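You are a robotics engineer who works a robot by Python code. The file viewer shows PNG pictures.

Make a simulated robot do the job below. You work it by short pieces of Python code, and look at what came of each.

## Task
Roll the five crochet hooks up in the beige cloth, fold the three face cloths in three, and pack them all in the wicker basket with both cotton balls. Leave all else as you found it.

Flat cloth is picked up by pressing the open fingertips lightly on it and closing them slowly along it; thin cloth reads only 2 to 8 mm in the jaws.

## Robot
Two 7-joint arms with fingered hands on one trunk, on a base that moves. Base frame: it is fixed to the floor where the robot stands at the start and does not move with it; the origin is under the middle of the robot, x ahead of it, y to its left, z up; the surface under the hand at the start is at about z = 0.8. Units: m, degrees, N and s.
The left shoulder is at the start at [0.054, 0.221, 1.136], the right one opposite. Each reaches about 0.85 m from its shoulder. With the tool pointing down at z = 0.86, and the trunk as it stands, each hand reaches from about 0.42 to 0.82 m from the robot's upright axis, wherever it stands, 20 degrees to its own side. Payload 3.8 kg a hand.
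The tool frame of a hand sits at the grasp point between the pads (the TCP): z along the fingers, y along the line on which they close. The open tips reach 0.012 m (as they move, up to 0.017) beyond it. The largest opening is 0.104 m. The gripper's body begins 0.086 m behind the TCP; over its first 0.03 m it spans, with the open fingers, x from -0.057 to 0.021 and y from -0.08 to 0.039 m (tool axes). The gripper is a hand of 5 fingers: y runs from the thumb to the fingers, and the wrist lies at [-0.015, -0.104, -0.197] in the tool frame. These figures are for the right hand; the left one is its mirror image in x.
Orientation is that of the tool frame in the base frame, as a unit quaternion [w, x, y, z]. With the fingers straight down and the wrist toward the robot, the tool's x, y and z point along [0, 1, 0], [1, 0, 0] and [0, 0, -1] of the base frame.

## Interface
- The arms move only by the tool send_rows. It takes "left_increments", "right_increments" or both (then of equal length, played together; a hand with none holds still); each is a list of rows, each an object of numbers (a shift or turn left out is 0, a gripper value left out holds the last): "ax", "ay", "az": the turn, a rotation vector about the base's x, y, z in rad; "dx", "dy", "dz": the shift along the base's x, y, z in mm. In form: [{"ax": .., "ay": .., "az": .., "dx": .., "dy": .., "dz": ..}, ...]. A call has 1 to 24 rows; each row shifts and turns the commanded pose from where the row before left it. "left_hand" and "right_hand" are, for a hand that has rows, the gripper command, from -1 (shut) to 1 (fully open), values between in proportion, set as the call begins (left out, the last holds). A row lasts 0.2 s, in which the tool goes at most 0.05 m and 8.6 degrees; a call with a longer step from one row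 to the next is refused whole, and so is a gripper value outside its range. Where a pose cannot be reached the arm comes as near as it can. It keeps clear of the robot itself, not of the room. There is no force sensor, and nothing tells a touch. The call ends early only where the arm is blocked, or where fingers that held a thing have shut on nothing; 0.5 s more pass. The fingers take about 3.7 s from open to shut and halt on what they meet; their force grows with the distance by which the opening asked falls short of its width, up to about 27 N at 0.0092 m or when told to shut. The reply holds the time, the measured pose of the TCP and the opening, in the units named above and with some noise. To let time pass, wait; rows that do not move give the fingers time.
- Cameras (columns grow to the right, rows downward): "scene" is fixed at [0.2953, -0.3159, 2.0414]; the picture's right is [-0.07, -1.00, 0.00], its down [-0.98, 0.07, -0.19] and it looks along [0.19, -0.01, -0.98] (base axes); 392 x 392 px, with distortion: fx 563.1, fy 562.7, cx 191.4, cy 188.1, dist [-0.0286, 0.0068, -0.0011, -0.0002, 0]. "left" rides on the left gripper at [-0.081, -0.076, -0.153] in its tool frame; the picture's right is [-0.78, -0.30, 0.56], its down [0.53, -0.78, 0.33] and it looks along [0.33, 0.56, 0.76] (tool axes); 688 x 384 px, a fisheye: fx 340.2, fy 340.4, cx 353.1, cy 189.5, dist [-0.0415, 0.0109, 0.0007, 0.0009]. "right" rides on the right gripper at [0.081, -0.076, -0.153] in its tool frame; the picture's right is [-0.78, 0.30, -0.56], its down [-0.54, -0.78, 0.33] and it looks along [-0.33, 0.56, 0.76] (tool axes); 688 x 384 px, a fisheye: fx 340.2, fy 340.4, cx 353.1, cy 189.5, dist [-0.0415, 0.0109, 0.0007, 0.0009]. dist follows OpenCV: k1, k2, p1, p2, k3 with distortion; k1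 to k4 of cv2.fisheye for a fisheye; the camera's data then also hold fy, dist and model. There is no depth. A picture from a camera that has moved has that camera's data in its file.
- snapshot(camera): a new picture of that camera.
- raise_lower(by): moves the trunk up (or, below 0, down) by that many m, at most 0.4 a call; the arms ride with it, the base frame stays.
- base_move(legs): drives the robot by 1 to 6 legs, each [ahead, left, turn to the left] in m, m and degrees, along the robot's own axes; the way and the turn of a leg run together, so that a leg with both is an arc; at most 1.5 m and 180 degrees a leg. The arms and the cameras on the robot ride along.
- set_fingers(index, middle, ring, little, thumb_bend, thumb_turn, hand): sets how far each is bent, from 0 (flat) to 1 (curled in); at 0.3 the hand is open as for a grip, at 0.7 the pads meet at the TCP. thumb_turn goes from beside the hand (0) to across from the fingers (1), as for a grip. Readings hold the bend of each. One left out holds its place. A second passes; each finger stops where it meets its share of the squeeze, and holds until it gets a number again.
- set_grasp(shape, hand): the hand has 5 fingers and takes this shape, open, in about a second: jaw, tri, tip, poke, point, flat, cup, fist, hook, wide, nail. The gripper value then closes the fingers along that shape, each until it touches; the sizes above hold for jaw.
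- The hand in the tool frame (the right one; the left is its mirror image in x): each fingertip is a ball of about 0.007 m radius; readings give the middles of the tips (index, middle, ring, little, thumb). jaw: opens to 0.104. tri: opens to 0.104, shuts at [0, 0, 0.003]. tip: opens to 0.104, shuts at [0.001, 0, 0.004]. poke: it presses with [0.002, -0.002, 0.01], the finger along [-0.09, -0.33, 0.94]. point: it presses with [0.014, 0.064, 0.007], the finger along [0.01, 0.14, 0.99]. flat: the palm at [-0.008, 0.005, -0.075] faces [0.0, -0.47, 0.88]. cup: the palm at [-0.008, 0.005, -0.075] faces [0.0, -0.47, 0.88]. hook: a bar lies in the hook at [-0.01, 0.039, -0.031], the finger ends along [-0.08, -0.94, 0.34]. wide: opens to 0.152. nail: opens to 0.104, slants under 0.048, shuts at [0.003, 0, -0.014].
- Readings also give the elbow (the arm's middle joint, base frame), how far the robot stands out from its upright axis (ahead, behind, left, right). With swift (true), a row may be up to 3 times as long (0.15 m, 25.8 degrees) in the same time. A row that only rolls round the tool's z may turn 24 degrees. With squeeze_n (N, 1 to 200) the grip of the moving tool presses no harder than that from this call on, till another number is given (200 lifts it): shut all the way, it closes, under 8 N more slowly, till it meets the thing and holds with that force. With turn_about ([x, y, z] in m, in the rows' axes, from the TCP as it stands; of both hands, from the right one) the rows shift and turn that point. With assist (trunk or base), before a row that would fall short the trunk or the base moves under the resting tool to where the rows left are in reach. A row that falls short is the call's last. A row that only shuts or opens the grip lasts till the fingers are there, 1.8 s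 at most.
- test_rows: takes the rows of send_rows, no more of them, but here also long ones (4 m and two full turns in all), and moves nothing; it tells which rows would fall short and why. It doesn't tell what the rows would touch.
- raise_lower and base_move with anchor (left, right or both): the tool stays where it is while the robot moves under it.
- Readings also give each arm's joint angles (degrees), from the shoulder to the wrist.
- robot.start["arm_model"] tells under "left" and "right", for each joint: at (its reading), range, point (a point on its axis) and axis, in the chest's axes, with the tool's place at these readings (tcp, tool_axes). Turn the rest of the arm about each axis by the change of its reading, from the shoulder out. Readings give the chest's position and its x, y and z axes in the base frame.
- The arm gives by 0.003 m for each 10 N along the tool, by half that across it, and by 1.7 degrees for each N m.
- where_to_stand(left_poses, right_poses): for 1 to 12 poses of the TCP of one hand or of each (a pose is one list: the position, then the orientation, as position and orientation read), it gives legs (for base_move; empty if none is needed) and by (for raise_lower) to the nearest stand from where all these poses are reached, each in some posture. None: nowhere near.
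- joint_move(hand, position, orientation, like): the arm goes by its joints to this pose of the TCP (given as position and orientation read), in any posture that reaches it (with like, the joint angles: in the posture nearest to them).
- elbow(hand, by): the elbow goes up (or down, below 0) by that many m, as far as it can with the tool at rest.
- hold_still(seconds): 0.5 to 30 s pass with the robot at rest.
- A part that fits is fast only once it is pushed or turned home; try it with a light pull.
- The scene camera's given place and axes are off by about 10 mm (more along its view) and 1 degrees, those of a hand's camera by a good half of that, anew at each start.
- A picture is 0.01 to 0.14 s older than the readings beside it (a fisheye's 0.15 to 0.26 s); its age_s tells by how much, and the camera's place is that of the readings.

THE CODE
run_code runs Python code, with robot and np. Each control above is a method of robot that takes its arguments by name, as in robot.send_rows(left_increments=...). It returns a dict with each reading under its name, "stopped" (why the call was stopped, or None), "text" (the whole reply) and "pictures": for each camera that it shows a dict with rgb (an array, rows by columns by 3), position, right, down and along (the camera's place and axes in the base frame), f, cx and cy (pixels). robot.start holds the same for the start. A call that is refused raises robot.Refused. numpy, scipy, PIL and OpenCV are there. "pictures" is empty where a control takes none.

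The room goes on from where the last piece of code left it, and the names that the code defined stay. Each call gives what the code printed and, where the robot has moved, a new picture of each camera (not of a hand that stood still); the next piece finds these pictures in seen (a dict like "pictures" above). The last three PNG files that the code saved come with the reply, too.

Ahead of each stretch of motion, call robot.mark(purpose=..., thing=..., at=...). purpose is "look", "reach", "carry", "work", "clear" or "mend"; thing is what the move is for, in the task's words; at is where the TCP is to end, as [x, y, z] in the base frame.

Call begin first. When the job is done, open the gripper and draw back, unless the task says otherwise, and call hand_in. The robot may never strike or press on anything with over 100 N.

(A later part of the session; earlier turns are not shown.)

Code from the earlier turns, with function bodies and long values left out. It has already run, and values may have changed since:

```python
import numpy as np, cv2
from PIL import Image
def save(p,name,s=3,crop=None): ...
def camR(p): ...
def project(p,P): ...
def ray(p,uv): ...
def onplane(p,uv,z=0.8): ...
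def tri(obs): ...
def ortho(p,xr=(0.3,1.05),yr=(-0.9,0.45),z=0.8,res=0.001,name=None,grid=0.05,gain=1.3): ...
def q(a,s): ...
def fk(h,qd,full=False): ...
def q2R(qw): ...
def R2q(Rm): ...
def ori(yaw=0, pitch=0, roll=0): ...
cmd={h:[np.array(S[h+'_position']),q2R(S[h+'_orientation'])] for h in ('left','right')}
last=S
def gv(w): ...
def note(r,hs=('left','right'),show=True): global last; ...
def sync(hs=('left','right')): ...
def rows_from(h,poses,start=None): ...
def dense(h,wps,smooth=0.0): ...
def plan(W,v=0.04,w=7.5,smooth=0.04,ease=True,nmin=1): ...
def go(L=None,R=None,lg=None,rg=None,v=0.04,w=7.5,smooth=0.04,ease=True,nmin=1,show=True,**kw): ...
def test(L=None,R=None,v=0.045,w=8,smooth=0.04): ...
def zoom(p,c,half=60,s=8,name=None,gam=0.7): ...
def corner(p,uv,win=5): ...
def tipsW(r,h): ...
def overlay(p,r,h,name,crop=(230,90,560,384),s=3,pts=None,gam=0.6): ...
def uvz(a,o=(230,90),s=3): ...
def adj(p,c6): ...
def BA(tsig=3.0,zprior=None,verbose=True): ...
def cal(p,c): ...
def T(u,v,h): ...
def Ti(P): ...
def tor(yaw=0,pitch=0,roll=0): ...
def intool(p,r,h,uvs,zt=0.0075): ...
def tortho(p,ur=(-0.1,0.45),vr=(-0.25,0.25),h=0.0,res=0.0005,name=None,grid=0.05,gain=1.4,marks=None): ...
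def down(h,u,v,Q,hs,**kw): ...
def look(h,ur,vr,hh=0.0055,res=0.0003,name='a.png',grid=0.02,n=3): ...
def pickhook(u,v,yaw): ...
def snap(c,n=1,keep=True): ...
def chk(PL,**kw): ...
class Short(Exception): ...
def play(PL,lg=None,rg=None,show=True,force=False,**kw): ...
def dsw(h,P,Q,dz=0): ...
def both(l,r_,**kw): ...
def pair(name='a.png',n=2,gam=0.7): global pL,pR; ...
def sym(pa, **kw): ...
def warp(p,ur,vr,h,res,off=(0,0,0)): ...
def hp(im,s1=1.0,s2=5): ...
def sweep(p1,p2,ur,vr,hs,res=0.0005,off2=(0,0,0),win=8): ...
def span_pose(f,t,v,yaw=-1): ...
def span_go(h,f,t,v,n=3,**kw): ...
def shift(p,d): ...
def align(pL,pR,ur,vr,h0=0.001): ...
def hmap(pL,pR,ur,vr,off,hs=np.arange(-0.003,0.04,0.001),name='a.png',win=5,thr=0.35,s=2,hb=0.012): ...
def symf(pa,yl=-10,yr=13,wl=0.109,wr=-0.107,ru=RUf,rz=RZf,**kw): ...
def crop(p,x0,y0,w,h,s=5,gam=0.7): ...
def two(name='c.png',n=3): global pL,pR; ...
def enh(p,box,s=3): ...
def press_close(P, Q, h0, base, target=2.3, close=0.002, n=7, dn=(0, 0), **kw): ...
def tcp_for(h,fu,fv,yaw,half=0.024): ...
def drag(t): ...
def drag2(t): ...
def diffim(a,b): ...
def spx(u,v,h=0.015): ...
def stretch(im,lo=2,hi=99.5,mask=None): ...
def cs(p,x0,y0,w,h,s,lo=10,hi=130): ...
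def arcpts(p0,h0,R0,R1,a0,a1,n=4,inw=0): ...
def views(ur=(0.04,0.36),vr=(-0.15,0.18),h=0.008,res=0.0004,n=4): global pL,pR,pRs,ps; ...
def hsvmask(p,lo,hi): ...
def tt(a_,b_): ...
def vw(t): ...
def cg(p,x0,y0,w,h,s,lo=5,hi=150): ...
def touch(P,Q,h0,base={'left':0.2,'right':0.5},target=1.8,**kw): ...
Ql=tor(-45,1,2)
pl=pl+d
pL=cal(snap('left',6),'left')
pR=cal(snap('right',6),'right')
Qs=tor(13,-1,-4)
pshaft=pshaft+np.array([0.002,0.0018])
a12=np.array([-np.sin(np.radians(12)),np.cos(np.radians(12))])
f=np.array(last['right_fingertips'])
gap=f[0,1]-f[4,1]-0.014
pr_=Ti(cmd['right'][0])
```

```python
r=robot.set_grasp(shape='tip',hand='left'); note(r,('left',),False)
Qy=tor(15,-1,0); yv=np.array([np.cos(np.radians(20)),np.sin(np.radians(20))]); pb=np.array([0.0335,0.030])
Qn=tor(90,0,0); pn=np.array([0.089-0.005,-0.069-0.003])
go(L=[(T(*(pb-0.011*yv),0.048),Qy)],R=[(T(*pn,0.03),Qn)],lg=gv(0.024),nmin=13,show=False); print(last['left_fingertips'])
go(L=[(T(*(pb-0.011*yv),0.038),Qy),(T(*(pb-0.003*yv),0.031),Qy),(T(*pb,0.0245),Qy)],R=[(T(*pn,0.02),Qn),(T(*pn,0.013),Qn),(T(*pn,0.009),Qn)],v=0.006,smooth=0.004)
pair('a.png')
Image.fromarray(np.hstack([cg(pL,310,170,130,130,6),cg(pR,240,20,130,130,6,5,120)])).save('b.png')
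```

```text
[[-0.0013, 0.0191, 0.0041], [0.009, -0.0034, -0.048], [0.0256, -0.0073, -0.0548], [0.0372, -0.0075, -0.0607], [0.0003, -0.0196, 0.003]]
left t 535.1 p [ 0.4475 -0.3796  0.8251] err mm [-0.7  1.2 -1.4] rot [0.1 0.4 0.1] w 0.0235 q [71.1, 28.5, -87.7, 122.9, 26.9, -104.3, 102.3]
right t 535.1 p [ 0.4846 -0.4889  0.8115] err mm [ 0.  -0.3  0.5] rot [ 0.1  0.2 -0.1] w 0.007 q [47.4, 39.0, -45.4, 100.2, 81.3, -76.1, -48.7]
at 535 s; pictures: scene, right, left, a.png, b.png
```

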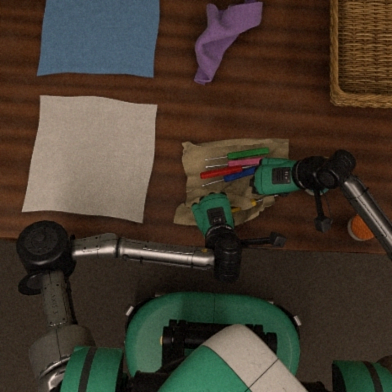

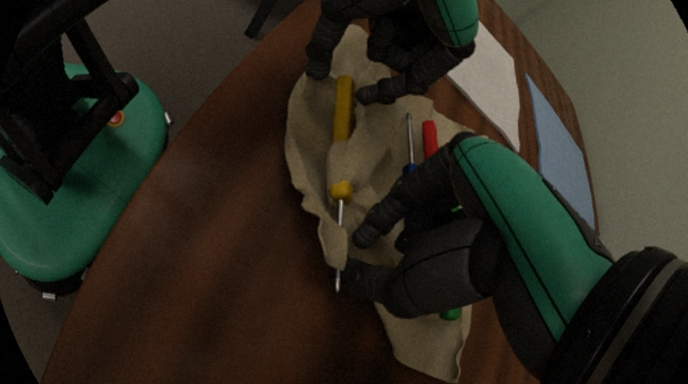

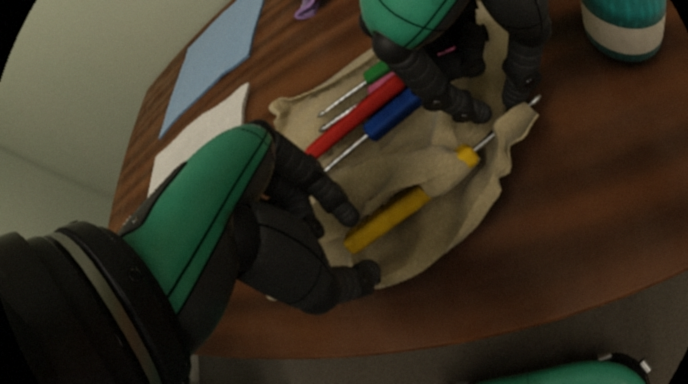

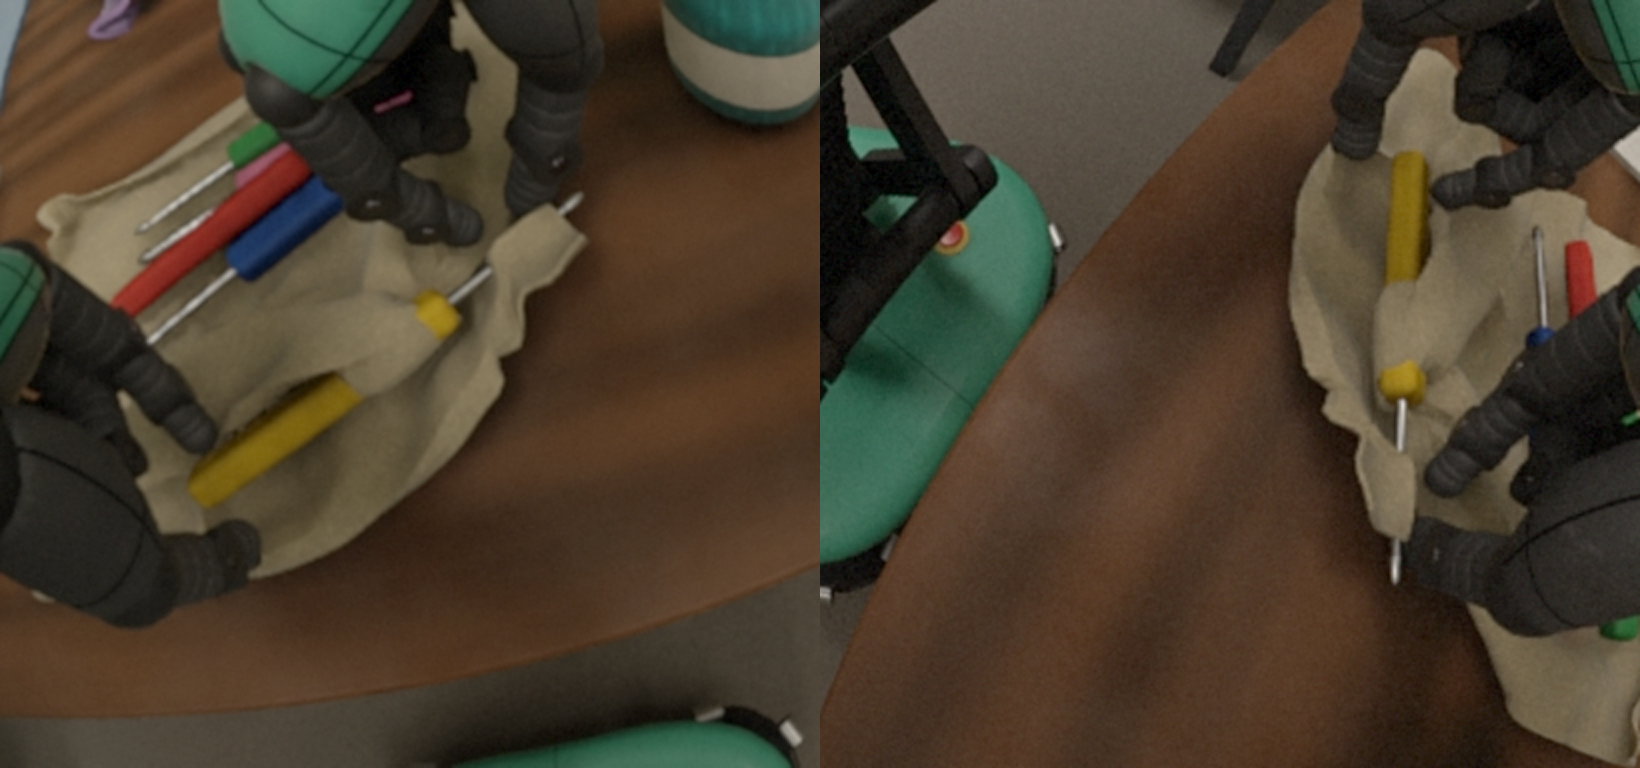

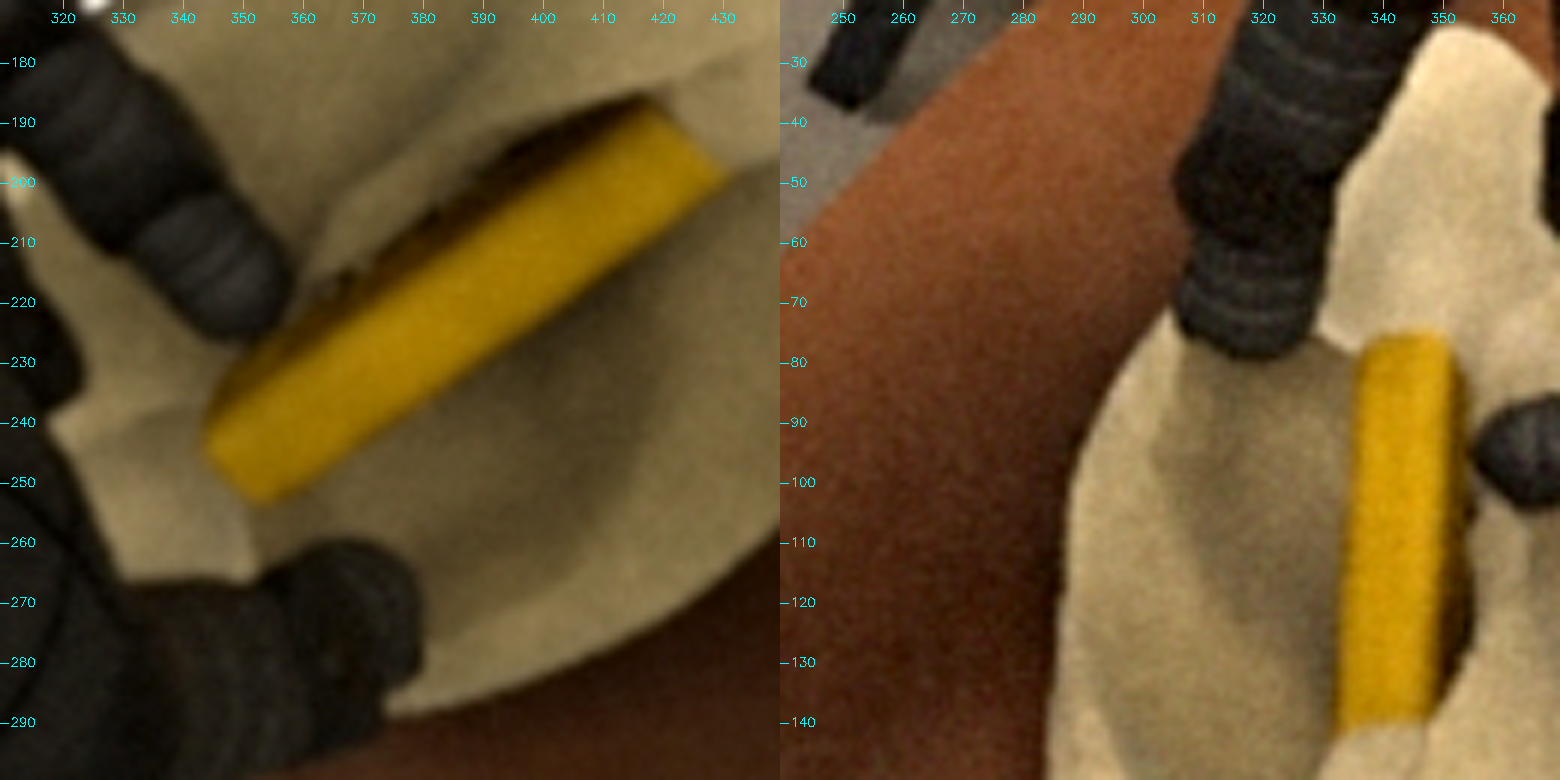

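```python
print(cmd)
views((-0.05,0.25),(-0.17,0.17),0.01)
```

```text
{'left': [array([ 0.44821752, -0.38075904,  0.8265    ]), array([[-0.12706461,  0.99174337,  0.01731094],
       [ 0.99189444,  0.12704526,  0.00221758],
       [ 0.        ,  0.01745241, -0.9998477 ]])], 'right': [array([ 0.48459558, -0.48860563,  0.811     ]), array([[-0.9909832 ,  0.13398619,  0.        ],
       [ 0.13398619,  0.9909832 ,  0.        ],
       [ 0.        ,  0.        , -1.        ]])]}
at 535 s; pictures: a.png, b.png, c.png
```

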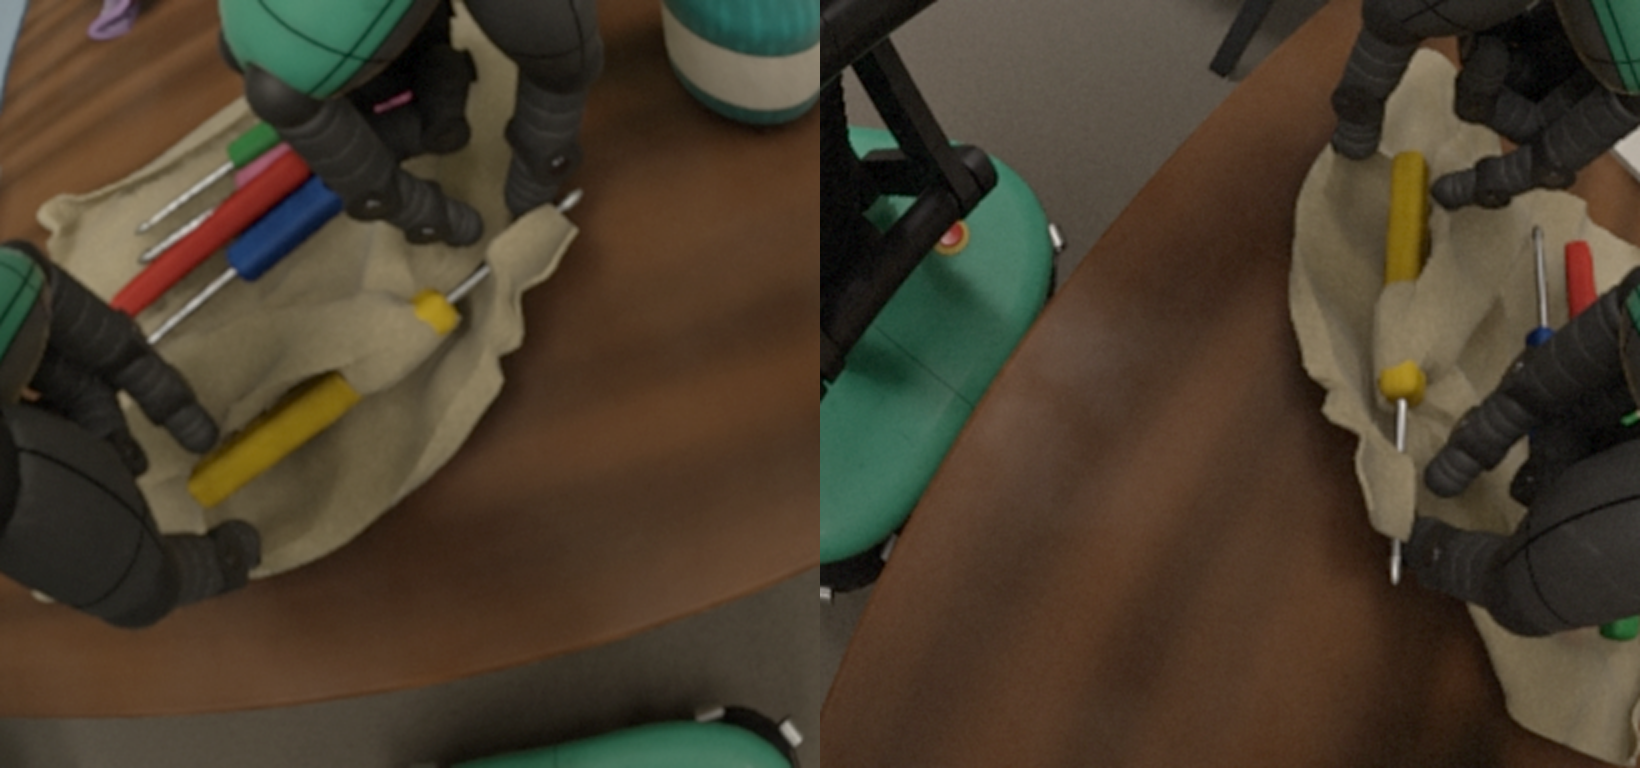

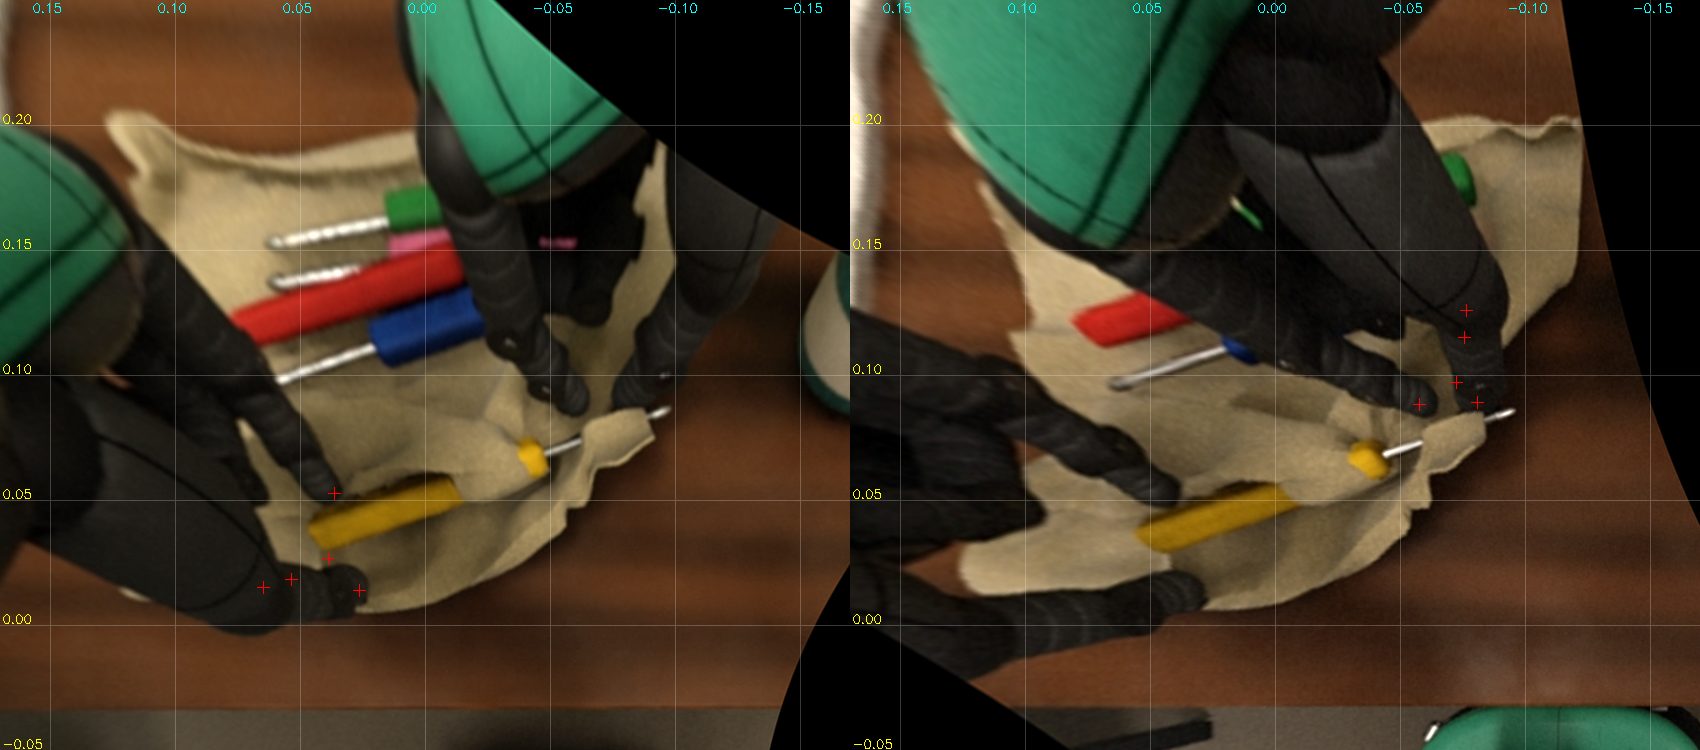

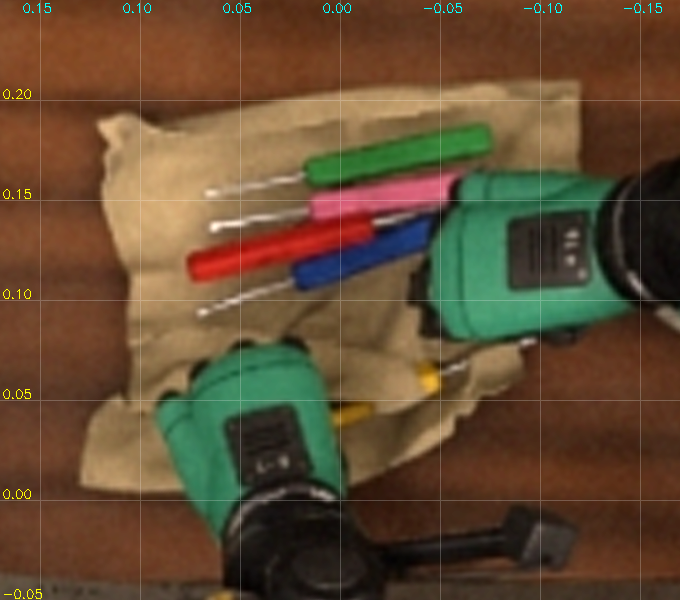

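```python
print(tt((351,246),(345,79)), tt((422,193),(342,141)), tt((468,155),(341,191)))
print([np.round(Ti(x),4) for x in tipsW(last,'left')])
print([np.round(Ti(x),4) for x in tipsW(last,'right')])
print(last['left_fingertips'], last['left_opening'] if 'left_opening' in last else '', [k for k in last if k.startswith('left')])
```

```text
(array([0.032 , 0.0347, 0.0212]), np.float64(0.9)) (array([ 0.0497, -0.0142,  0.0204]), np.float64(0.8)) (array([ 0.0623, -0.0447,  0.0191]), np.float64(0.6))
[array([0.0528, 0.0364, 0.0192]), array([0.0265, 0.0386, 0.0711]), array([0.0183, 0.0536, 0.0779]), array([0.0151, 0.0647, 0.0838]), array([0.0137, 0.0263, 0.0199])]
[array([ 0.0833, -0.0615,  0.0059]), array([ 0.0921, -0.0763,  0.0565]), array([ 0.1101, -0.0794,  0.0639]), array([ 0.1208, -0.0804,  0.0712]), array([ 0.0839, -0.0847,  0.0066])]
[[-0.0001, 0.0208, 0.0041], [0.009, -0.0034, -0.048], [0.0256, -0.0073, -0.0548], [0.0372, -0.0075, -0.0607], [0.0003, -0.0196, 0.003]]  ['left_position', 'left_orientation', 'left_gripper_width', 'left_shape', 'left_bend', 'left_fingertips', 'left_joint angles', 'left_elbow', "left joints allow a turn about the tool's z of"]
at 535 s; pictures: none, as the robot has not moved
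```

```python
pb=np.array([0.0365,0.0215]); Qy=tor(16,-1,0); pn=(0.084,-0.072); Qn=tor(90,0,0)
robot.mark(purpose='mend',thing='yellow crochet hook caught in the beige cloth',at=list(T(*pb,0.0245)))
go(L=[(T(*pb,0.0245),Qy)],R=[(T(*pn,0.004),Qn)],nmin=2,show=False)
H=touch({'right':pn},{'right':Qn},{'right':0.002},target=3.0)
print(H)
play({'left':[(T(*pb,0.0245),Qy)]*6,'right':[(T(*pn,H['right']),Qn)]*6},lg=-1,squeeze_n=16)
print(last['left_fingertips'],last['left_gripper_width'])
views((-0.05,0.25),(-0.17,0.17),0.01)
```

```text
press {'right': 2.4} {'right': 0.002}
{'right': np.float64(0.0013999999999999026)}
left t 539.7 p [ 0.449  -0.3879  0.8257] err mm [-1.1  1.7 -0.8] rot [ 0.1  0.2 -0.1] w 0.0057 q [70.9, 26.5, -87.4, 121.0, 26.9, -104.9, 102.7]
right t 539.7 p [ 0.4847 -0.4885  0.8074] err mm [0.1 0.1 4. ] rot [ 0.3 -0.  -0.2] w 0.0046 q [47.6, 39.3, -46.7, 99.6, 81.7, -74.8, -49.3]
[[-0.0024, 0.0043, 0.0021], [0.0095, -0.0035, -0.0517], [0.025, -0.0059, -0.0593], [0.0359, -0.0081, -0.0651], [0.0003, -0.0048, 0.0005]] 0.0057
at 541 s; pictures: scene, right, left, a.png, b.png, c.png
```

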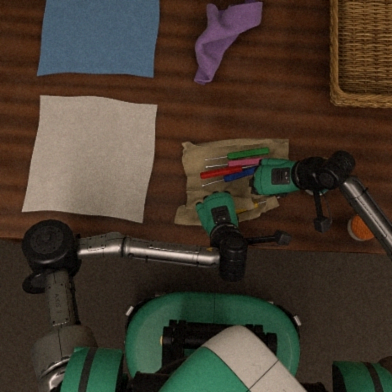

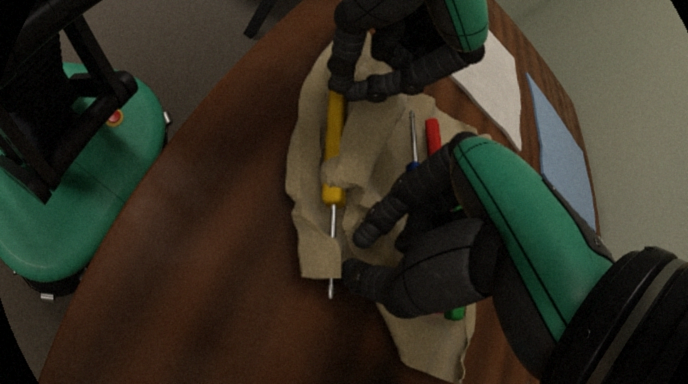

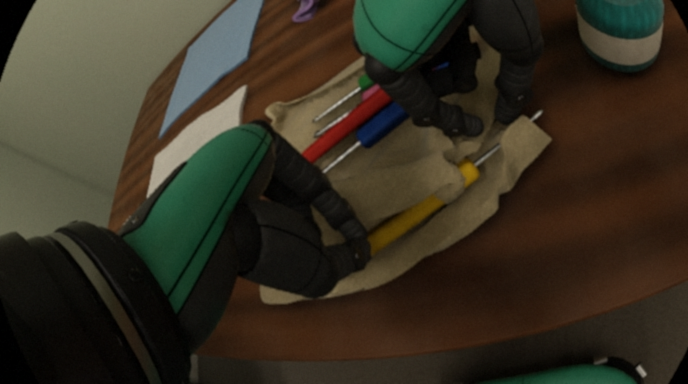

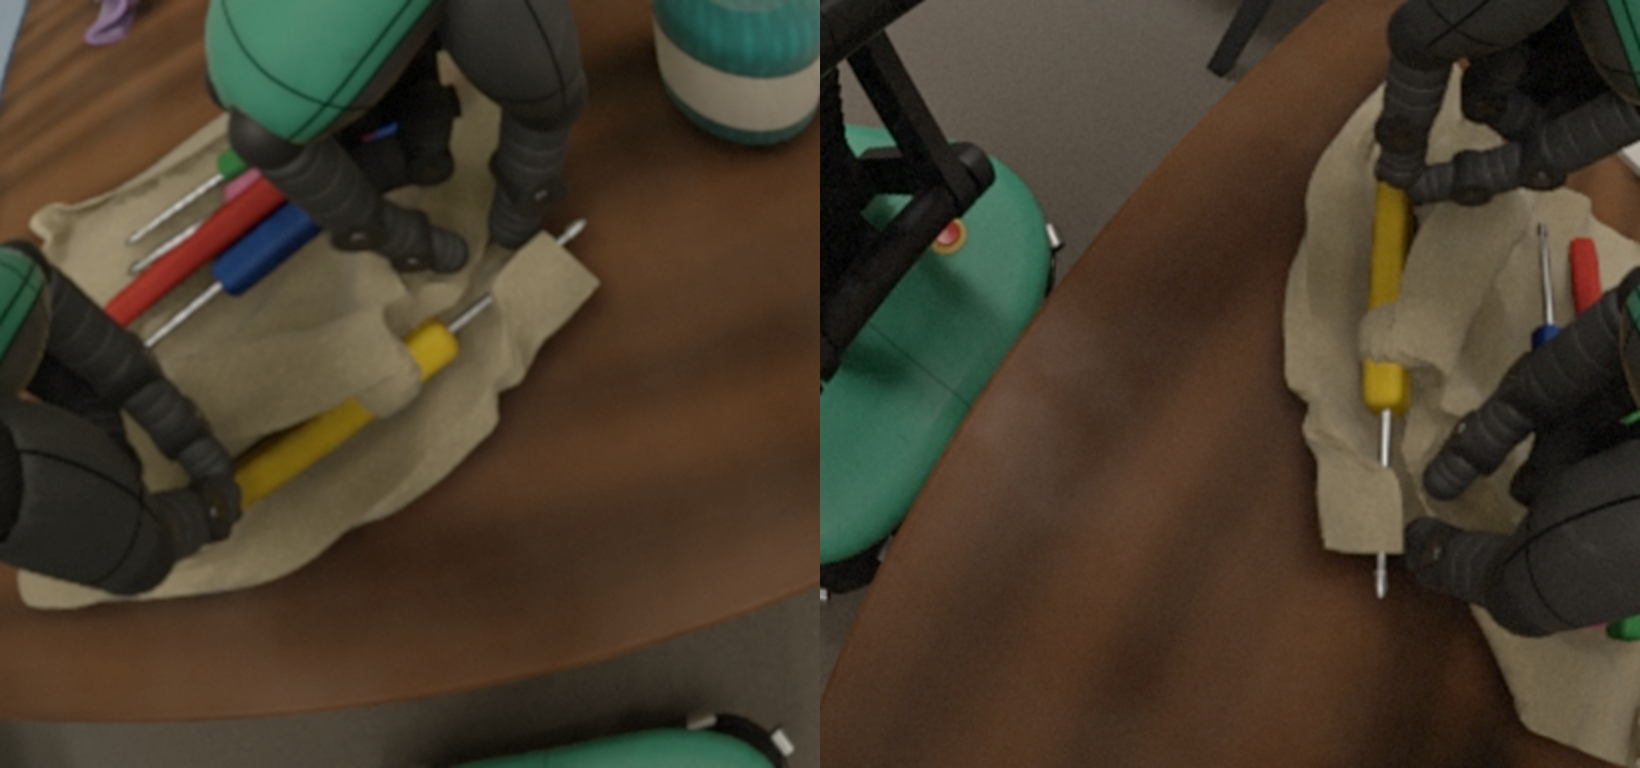

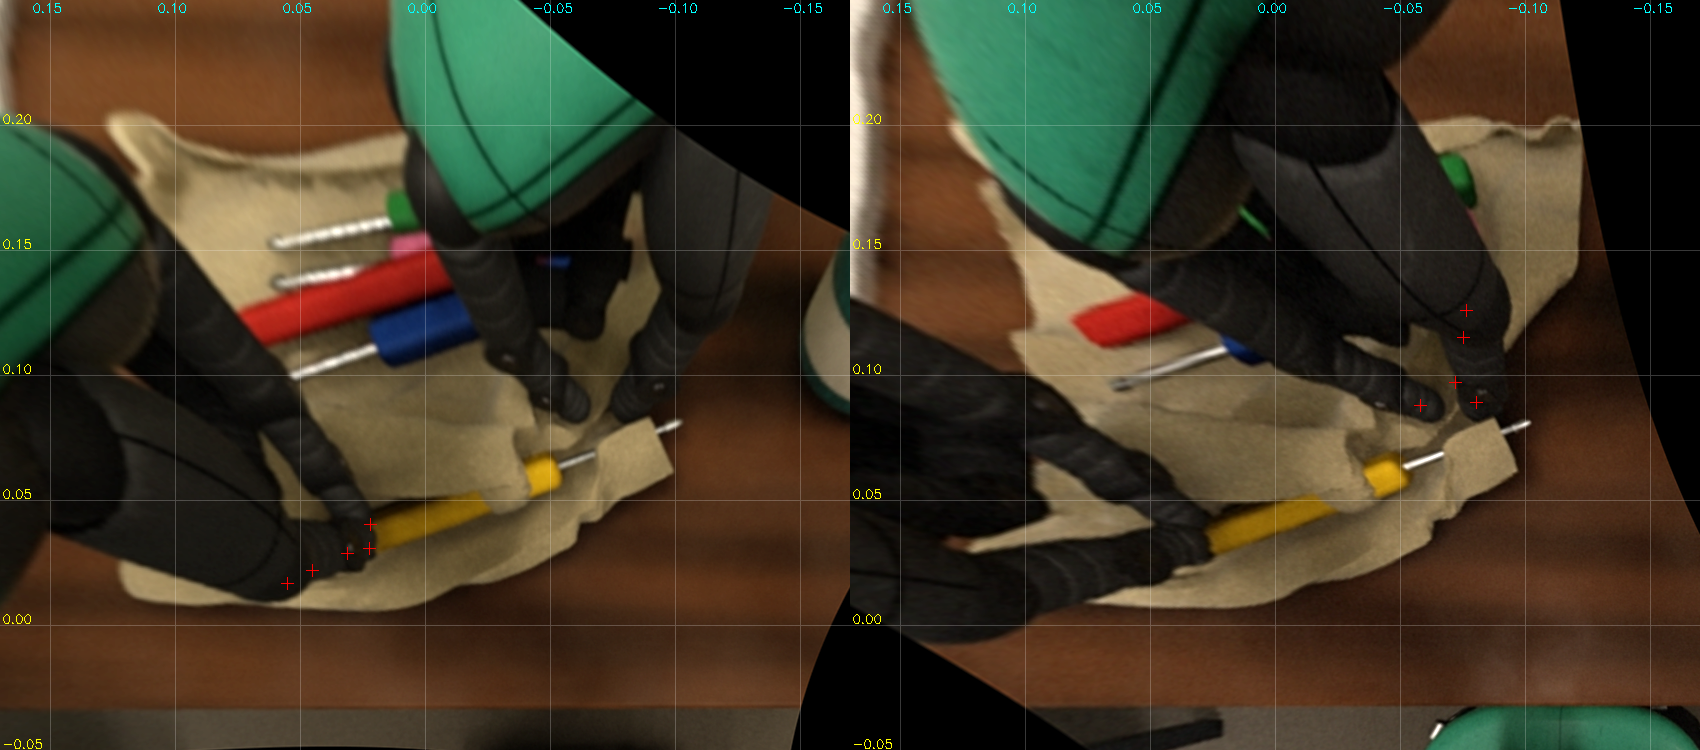

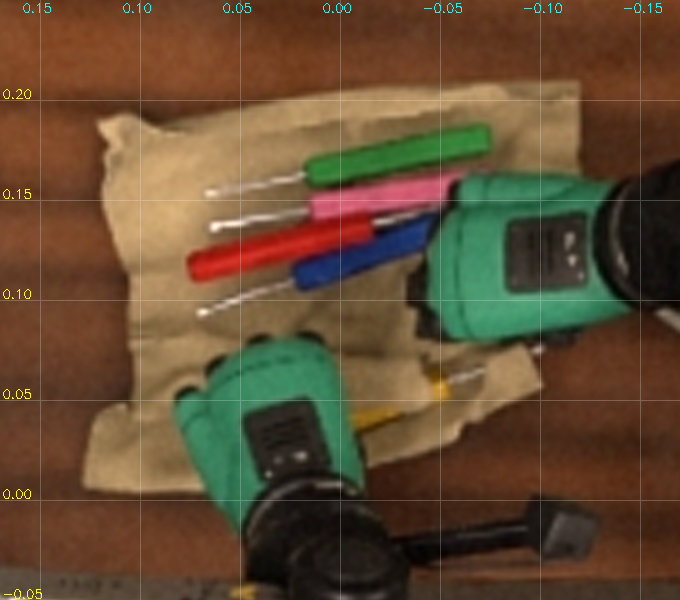

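```python
print(tt((371,244),(336,93)), tt((425,205),(333,150)), tt((467,172),(333,196)), tt((540,113),(331,297)))
Image.fromarray(np.hstack([cg(pL,310,190,120,110,7),cg(pR,280,40,120,110,7)])).save('a.png')
print([np.round(Ti(x),4) for x in tipsW(last,'left')])
```

```text
(array([0.0311, 0.0113, 0.0233]), np.float64(0.1)) (array([ 0.0487, -0.0201,  0.0125]), np.float64(0.2)) (array([ 0.0599, -0.0483,  0.0125]), np.float64(0.5)) (array([ 0.0821, -0.1008,  0.0081]), np.float64(0.7))
[array([0.0401, 0.0219, 0.0217]), array([0.0286, 0.0309, 0.0754]), array([0.0219, 0.0451, 0.083 ]), array([0.0168, 0.055 , 0.0887]), array([0.0305, 0.022 , 0.0231])]
at 541 s; pictures: a.png
```

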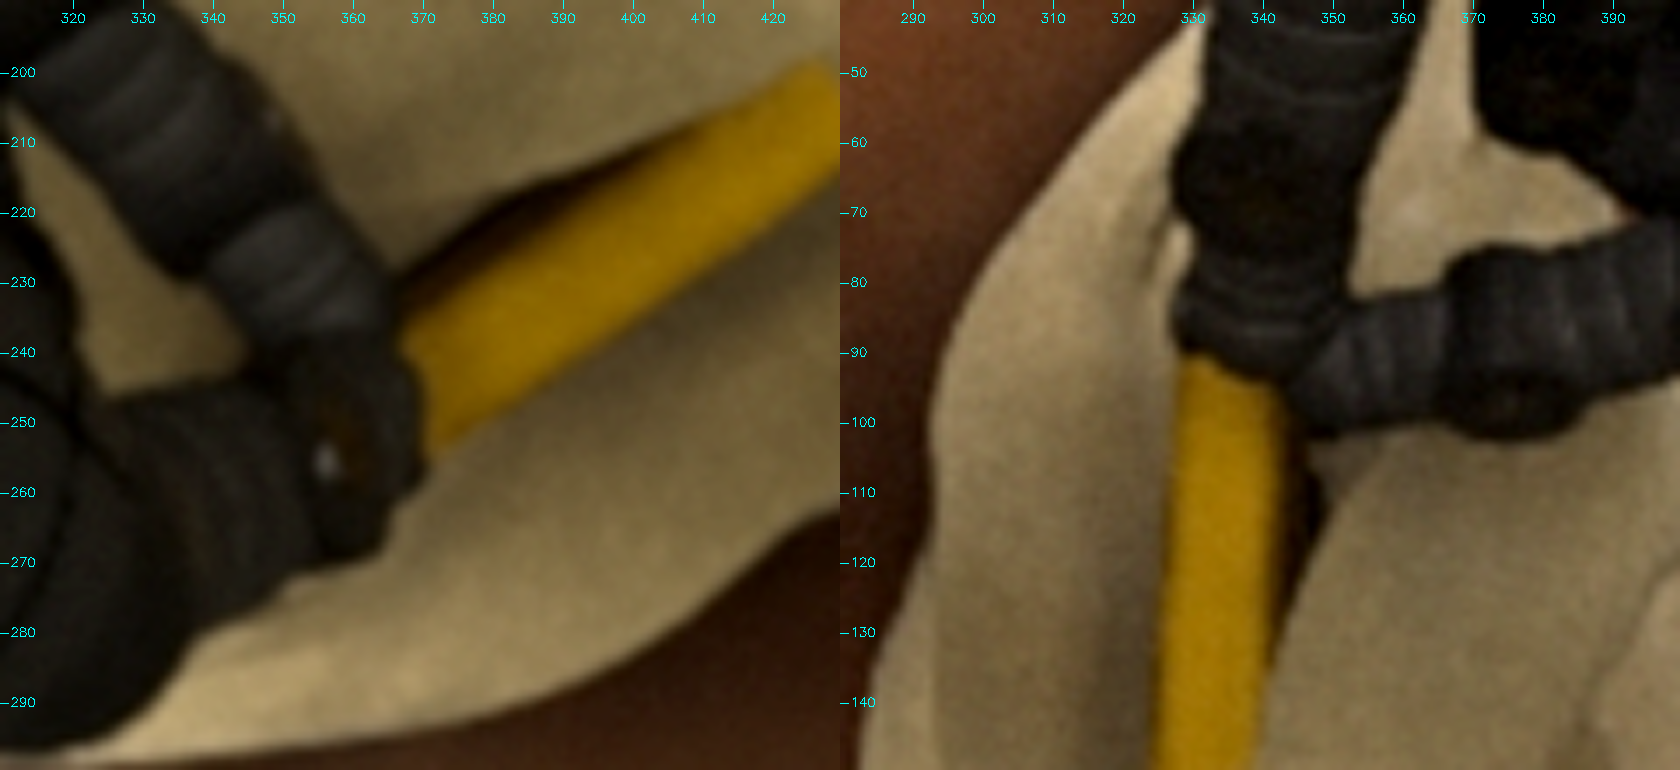

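```python
pb=np.array([0.0362,0.018]); Qy=tor(17,-1,0)
Hn=0.002
play({'left':[(T(0.0365,0.0215,0.0255),Qy)]*3},lg=gv(0.021),show=False)
go(L=[(T(*pb,0.0145),Qy)],nmin=3)
print(last['left_fingertips'],last['left_gripper_width'])
views((-0.05,0.25),(-0.17,0.17),0.01)
```

```text
left t 547.2 p [ 0.4489 -0.391   0.815 ] err mm [-0.4  2.  -1.5] rot [ 0.1  0.2 -0.1] w 0.0213 q [69.8, 25.4, -88.2, 119.4, 25.5, -104.8, 103.8]
[[-0.0006, 0.014, 0.003], [0.0088, -0.0035, -0.0486], [0.0258, -0.0072, -0.0564], [0.0354, -0.008, -0.0624], [-0.0005, -0.0136, 0.0025]] 0.0213
at 548 s; pictures: scene, right, left, a.png, b.png, c.png
```

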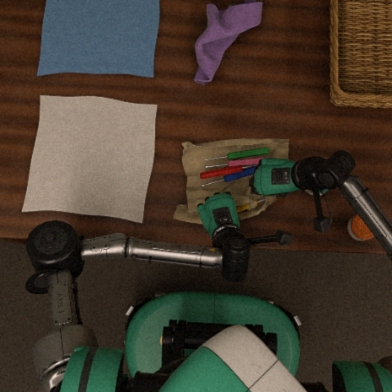

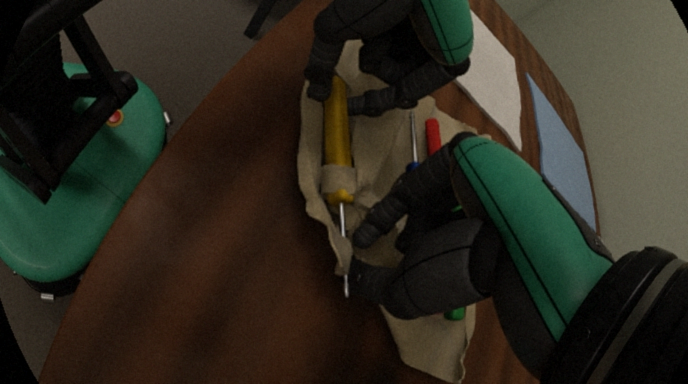

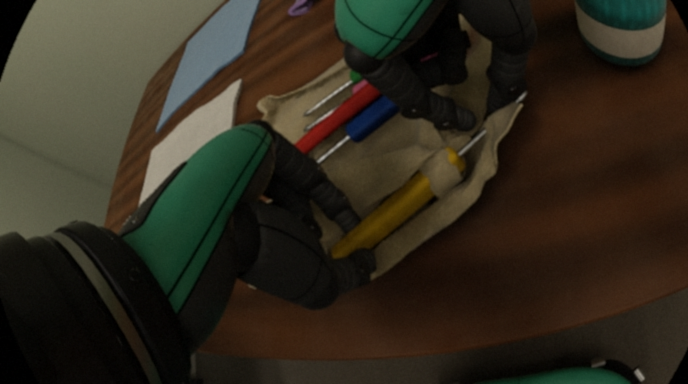

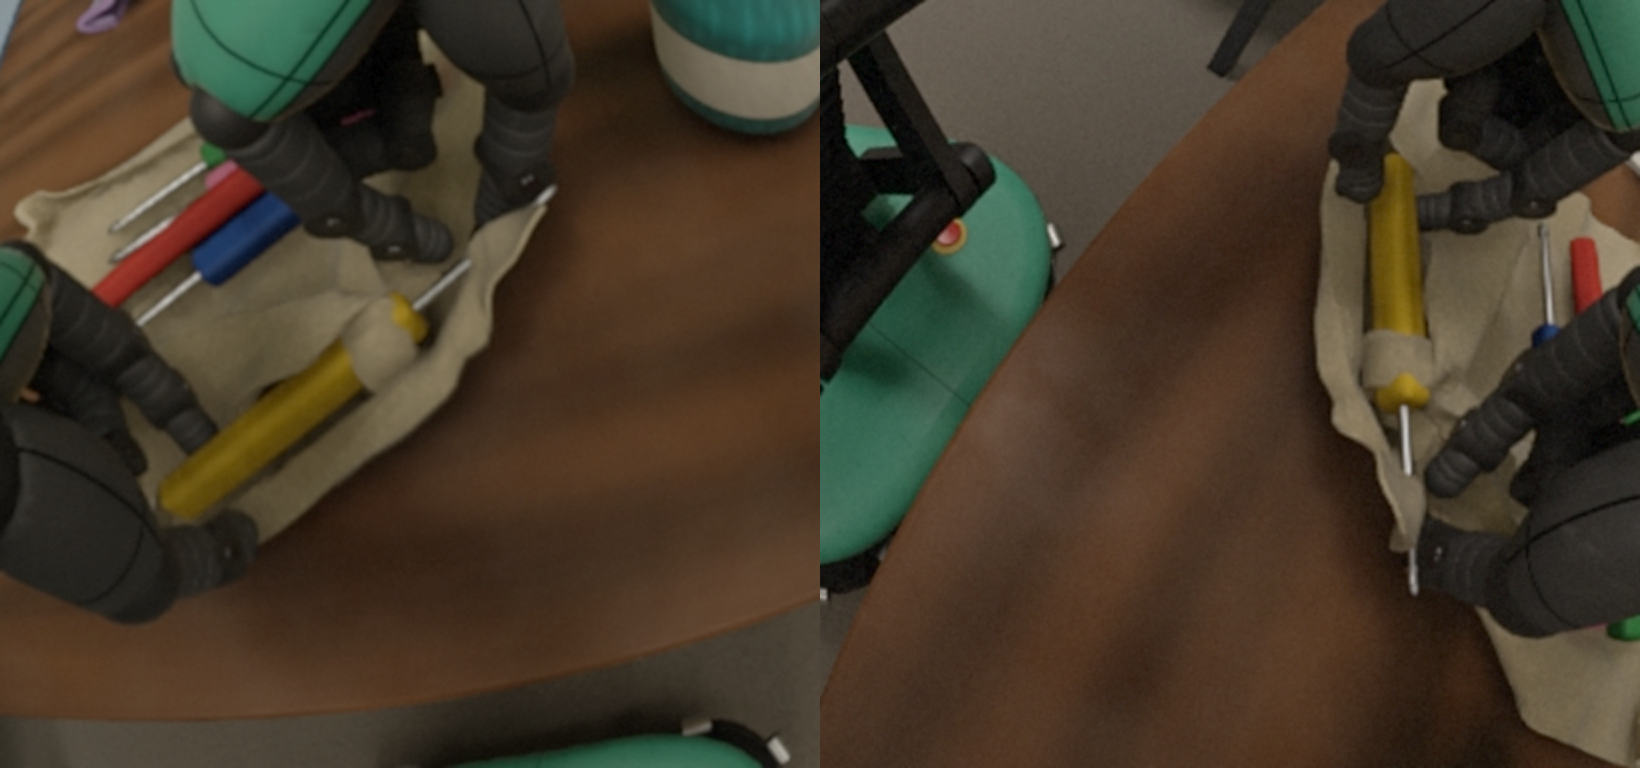

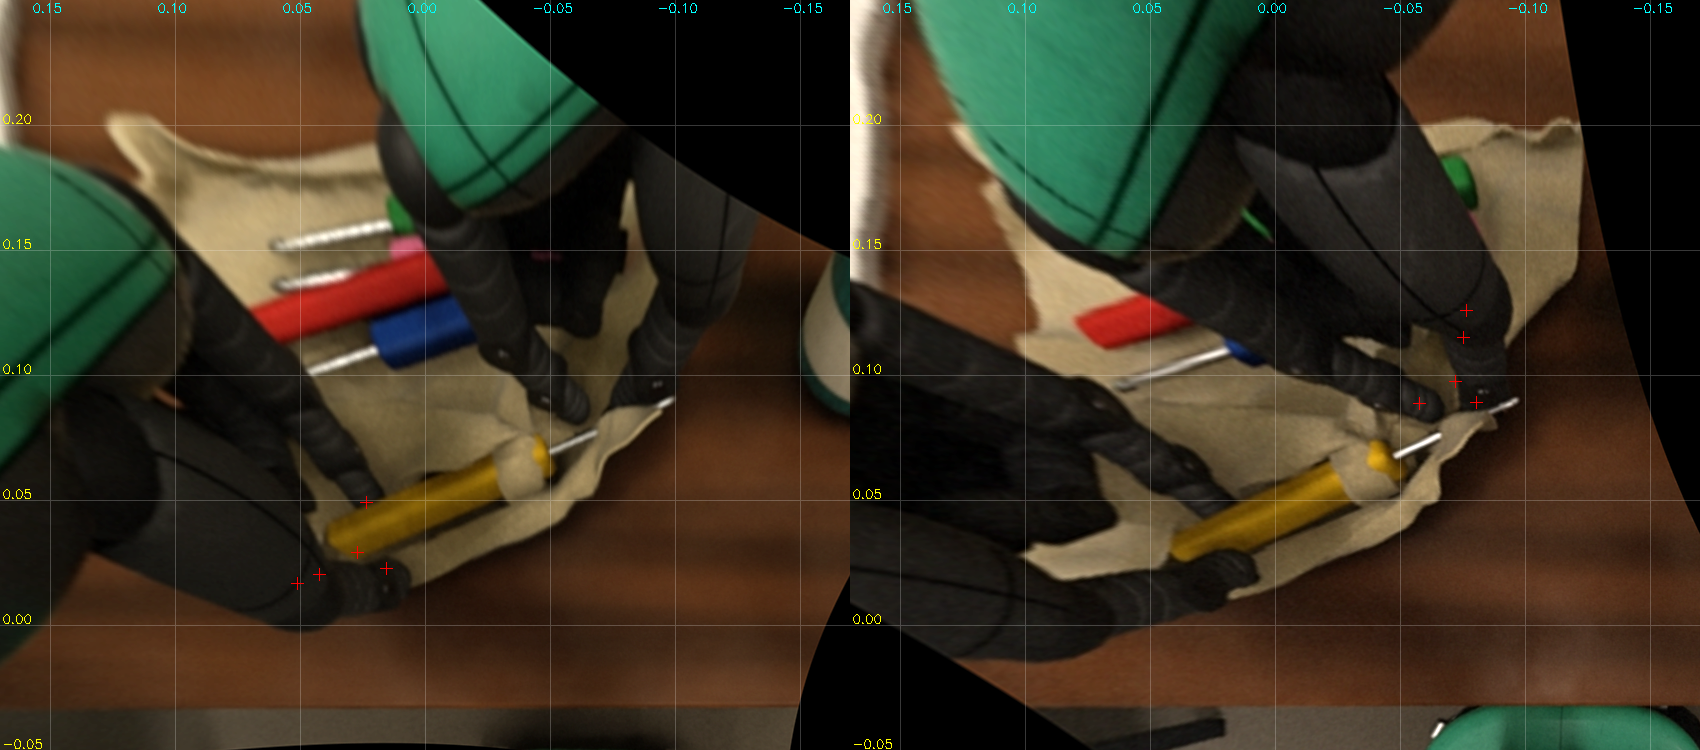

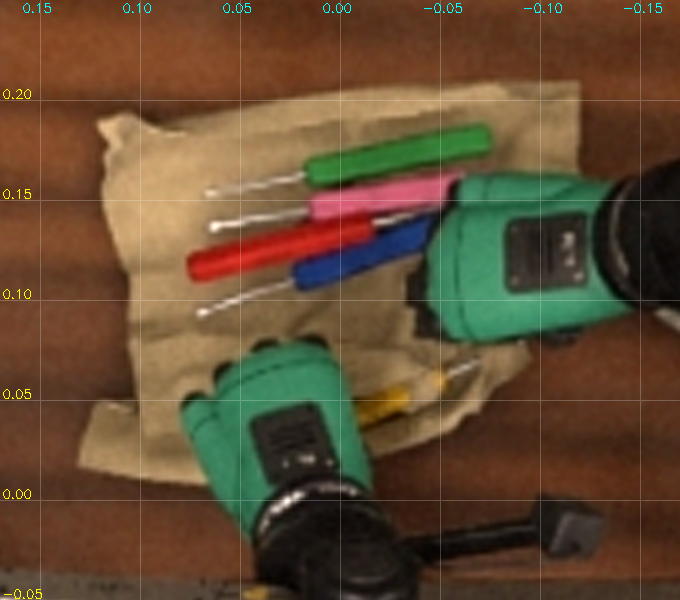

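```python
print(tt((336,249),(338,80)), tt((425,184),(338,165)), tt((456,160),(341,197)))
Image.fromarray(np.hstack([cg(pL,310,190,120,110,7),cg(pR,280,40,120,110,7)])).save('a.png')
print([np.round(Ti(x),4) for x in tipsW(last,'left')])
```

```text
(array([0.029 , 0.0247, 0.022 ]), np.float64(1.1)) (array([ 0.0549, -0.0299,  0.015 ]), np.float64(0.3)) (array([ 0.0626, -0.0496,  0.0168]), np.float64(0.7))
[array([0.0492, 0.0235, 0.0102]), array([0.029 , 0.0271, 0.0616]), array([0.0204, 0.0422, 0.0693]), array([0.0168, 0.0511, 0.0753]), array([0.0227, 0.0155, 0.0103])]
at 548 s; pictures: a.png
```

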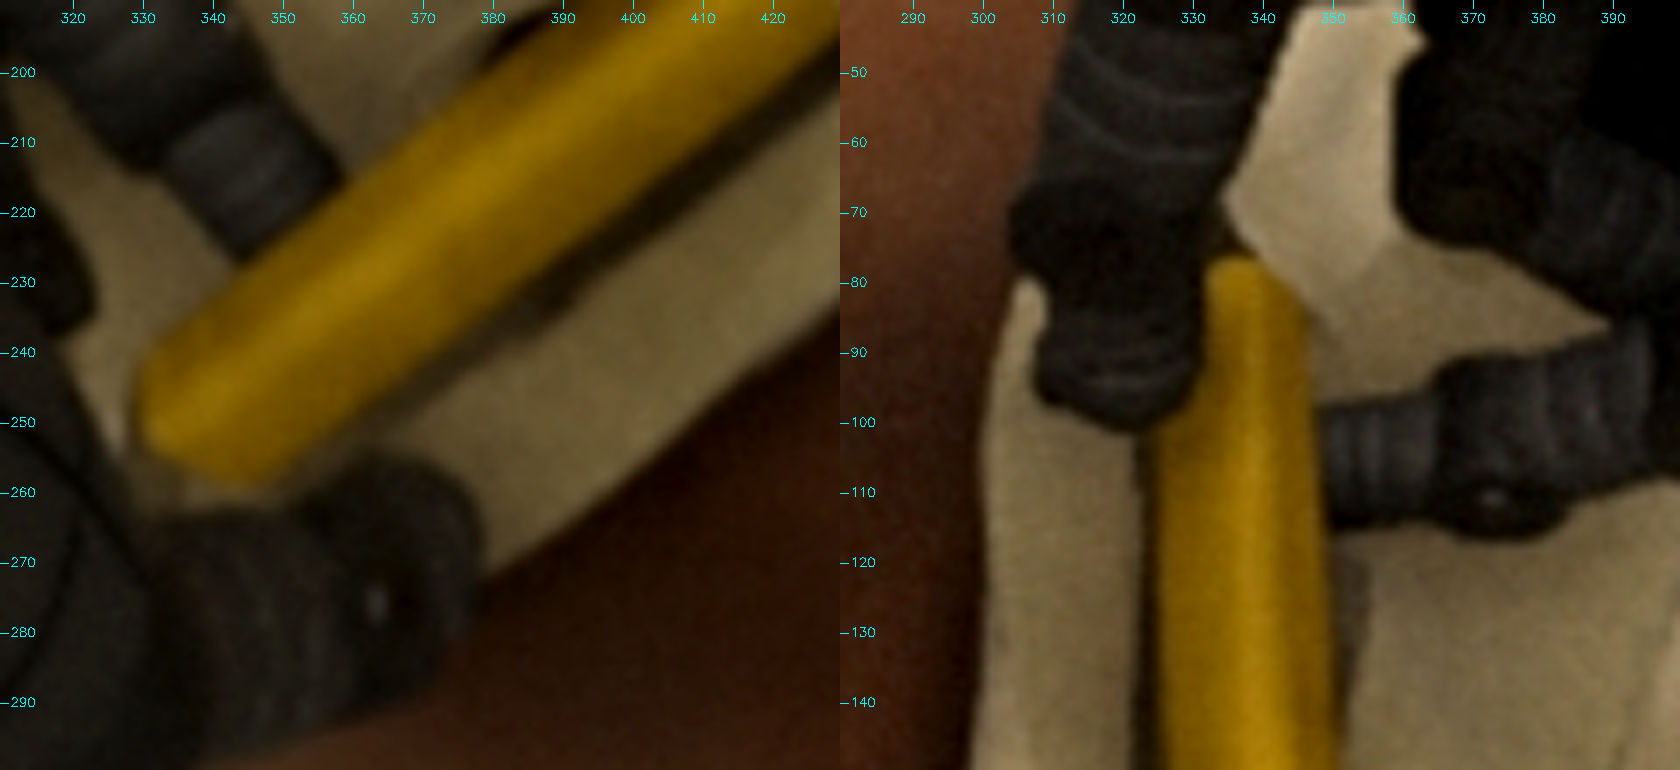

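```python
pb=np.array([0.0352,0.0145]); Qy=tor(19,-1,0)
go(L=[(T(*pb,0.0195),Qy)],nmin=2,show=False)
play({'left':[(T(*pb,0.0195),Qy)]*5},lg=-1,squeeze_n=14)
print(last['left_fingertips'],last['left_gripper_width'])
views((-0.05,0.25),(-0.17,0.17),0.01)
```

```text
left t 550.2 p [ 0.4472 -0.3945  0.8202] err mm [-0.6  1.8 -1.3] rot [0.  0.2 0.1] w 0.0092 q [69.7, 23.9, -87.3, 118.8, 26.0, -107.3, 105.3]
[[-0.0011, 0.0113, 0.0042], [0.0073, -0.0019, -0.0589], [0.025, -0.0047, -0.0658], [0.037, -0.0053, -0.07], [-0.0003, -0.0108, 0.0019]] 0.0092
at 552 s; pictures: scene, right, left, a.png, b.png, c.png
```

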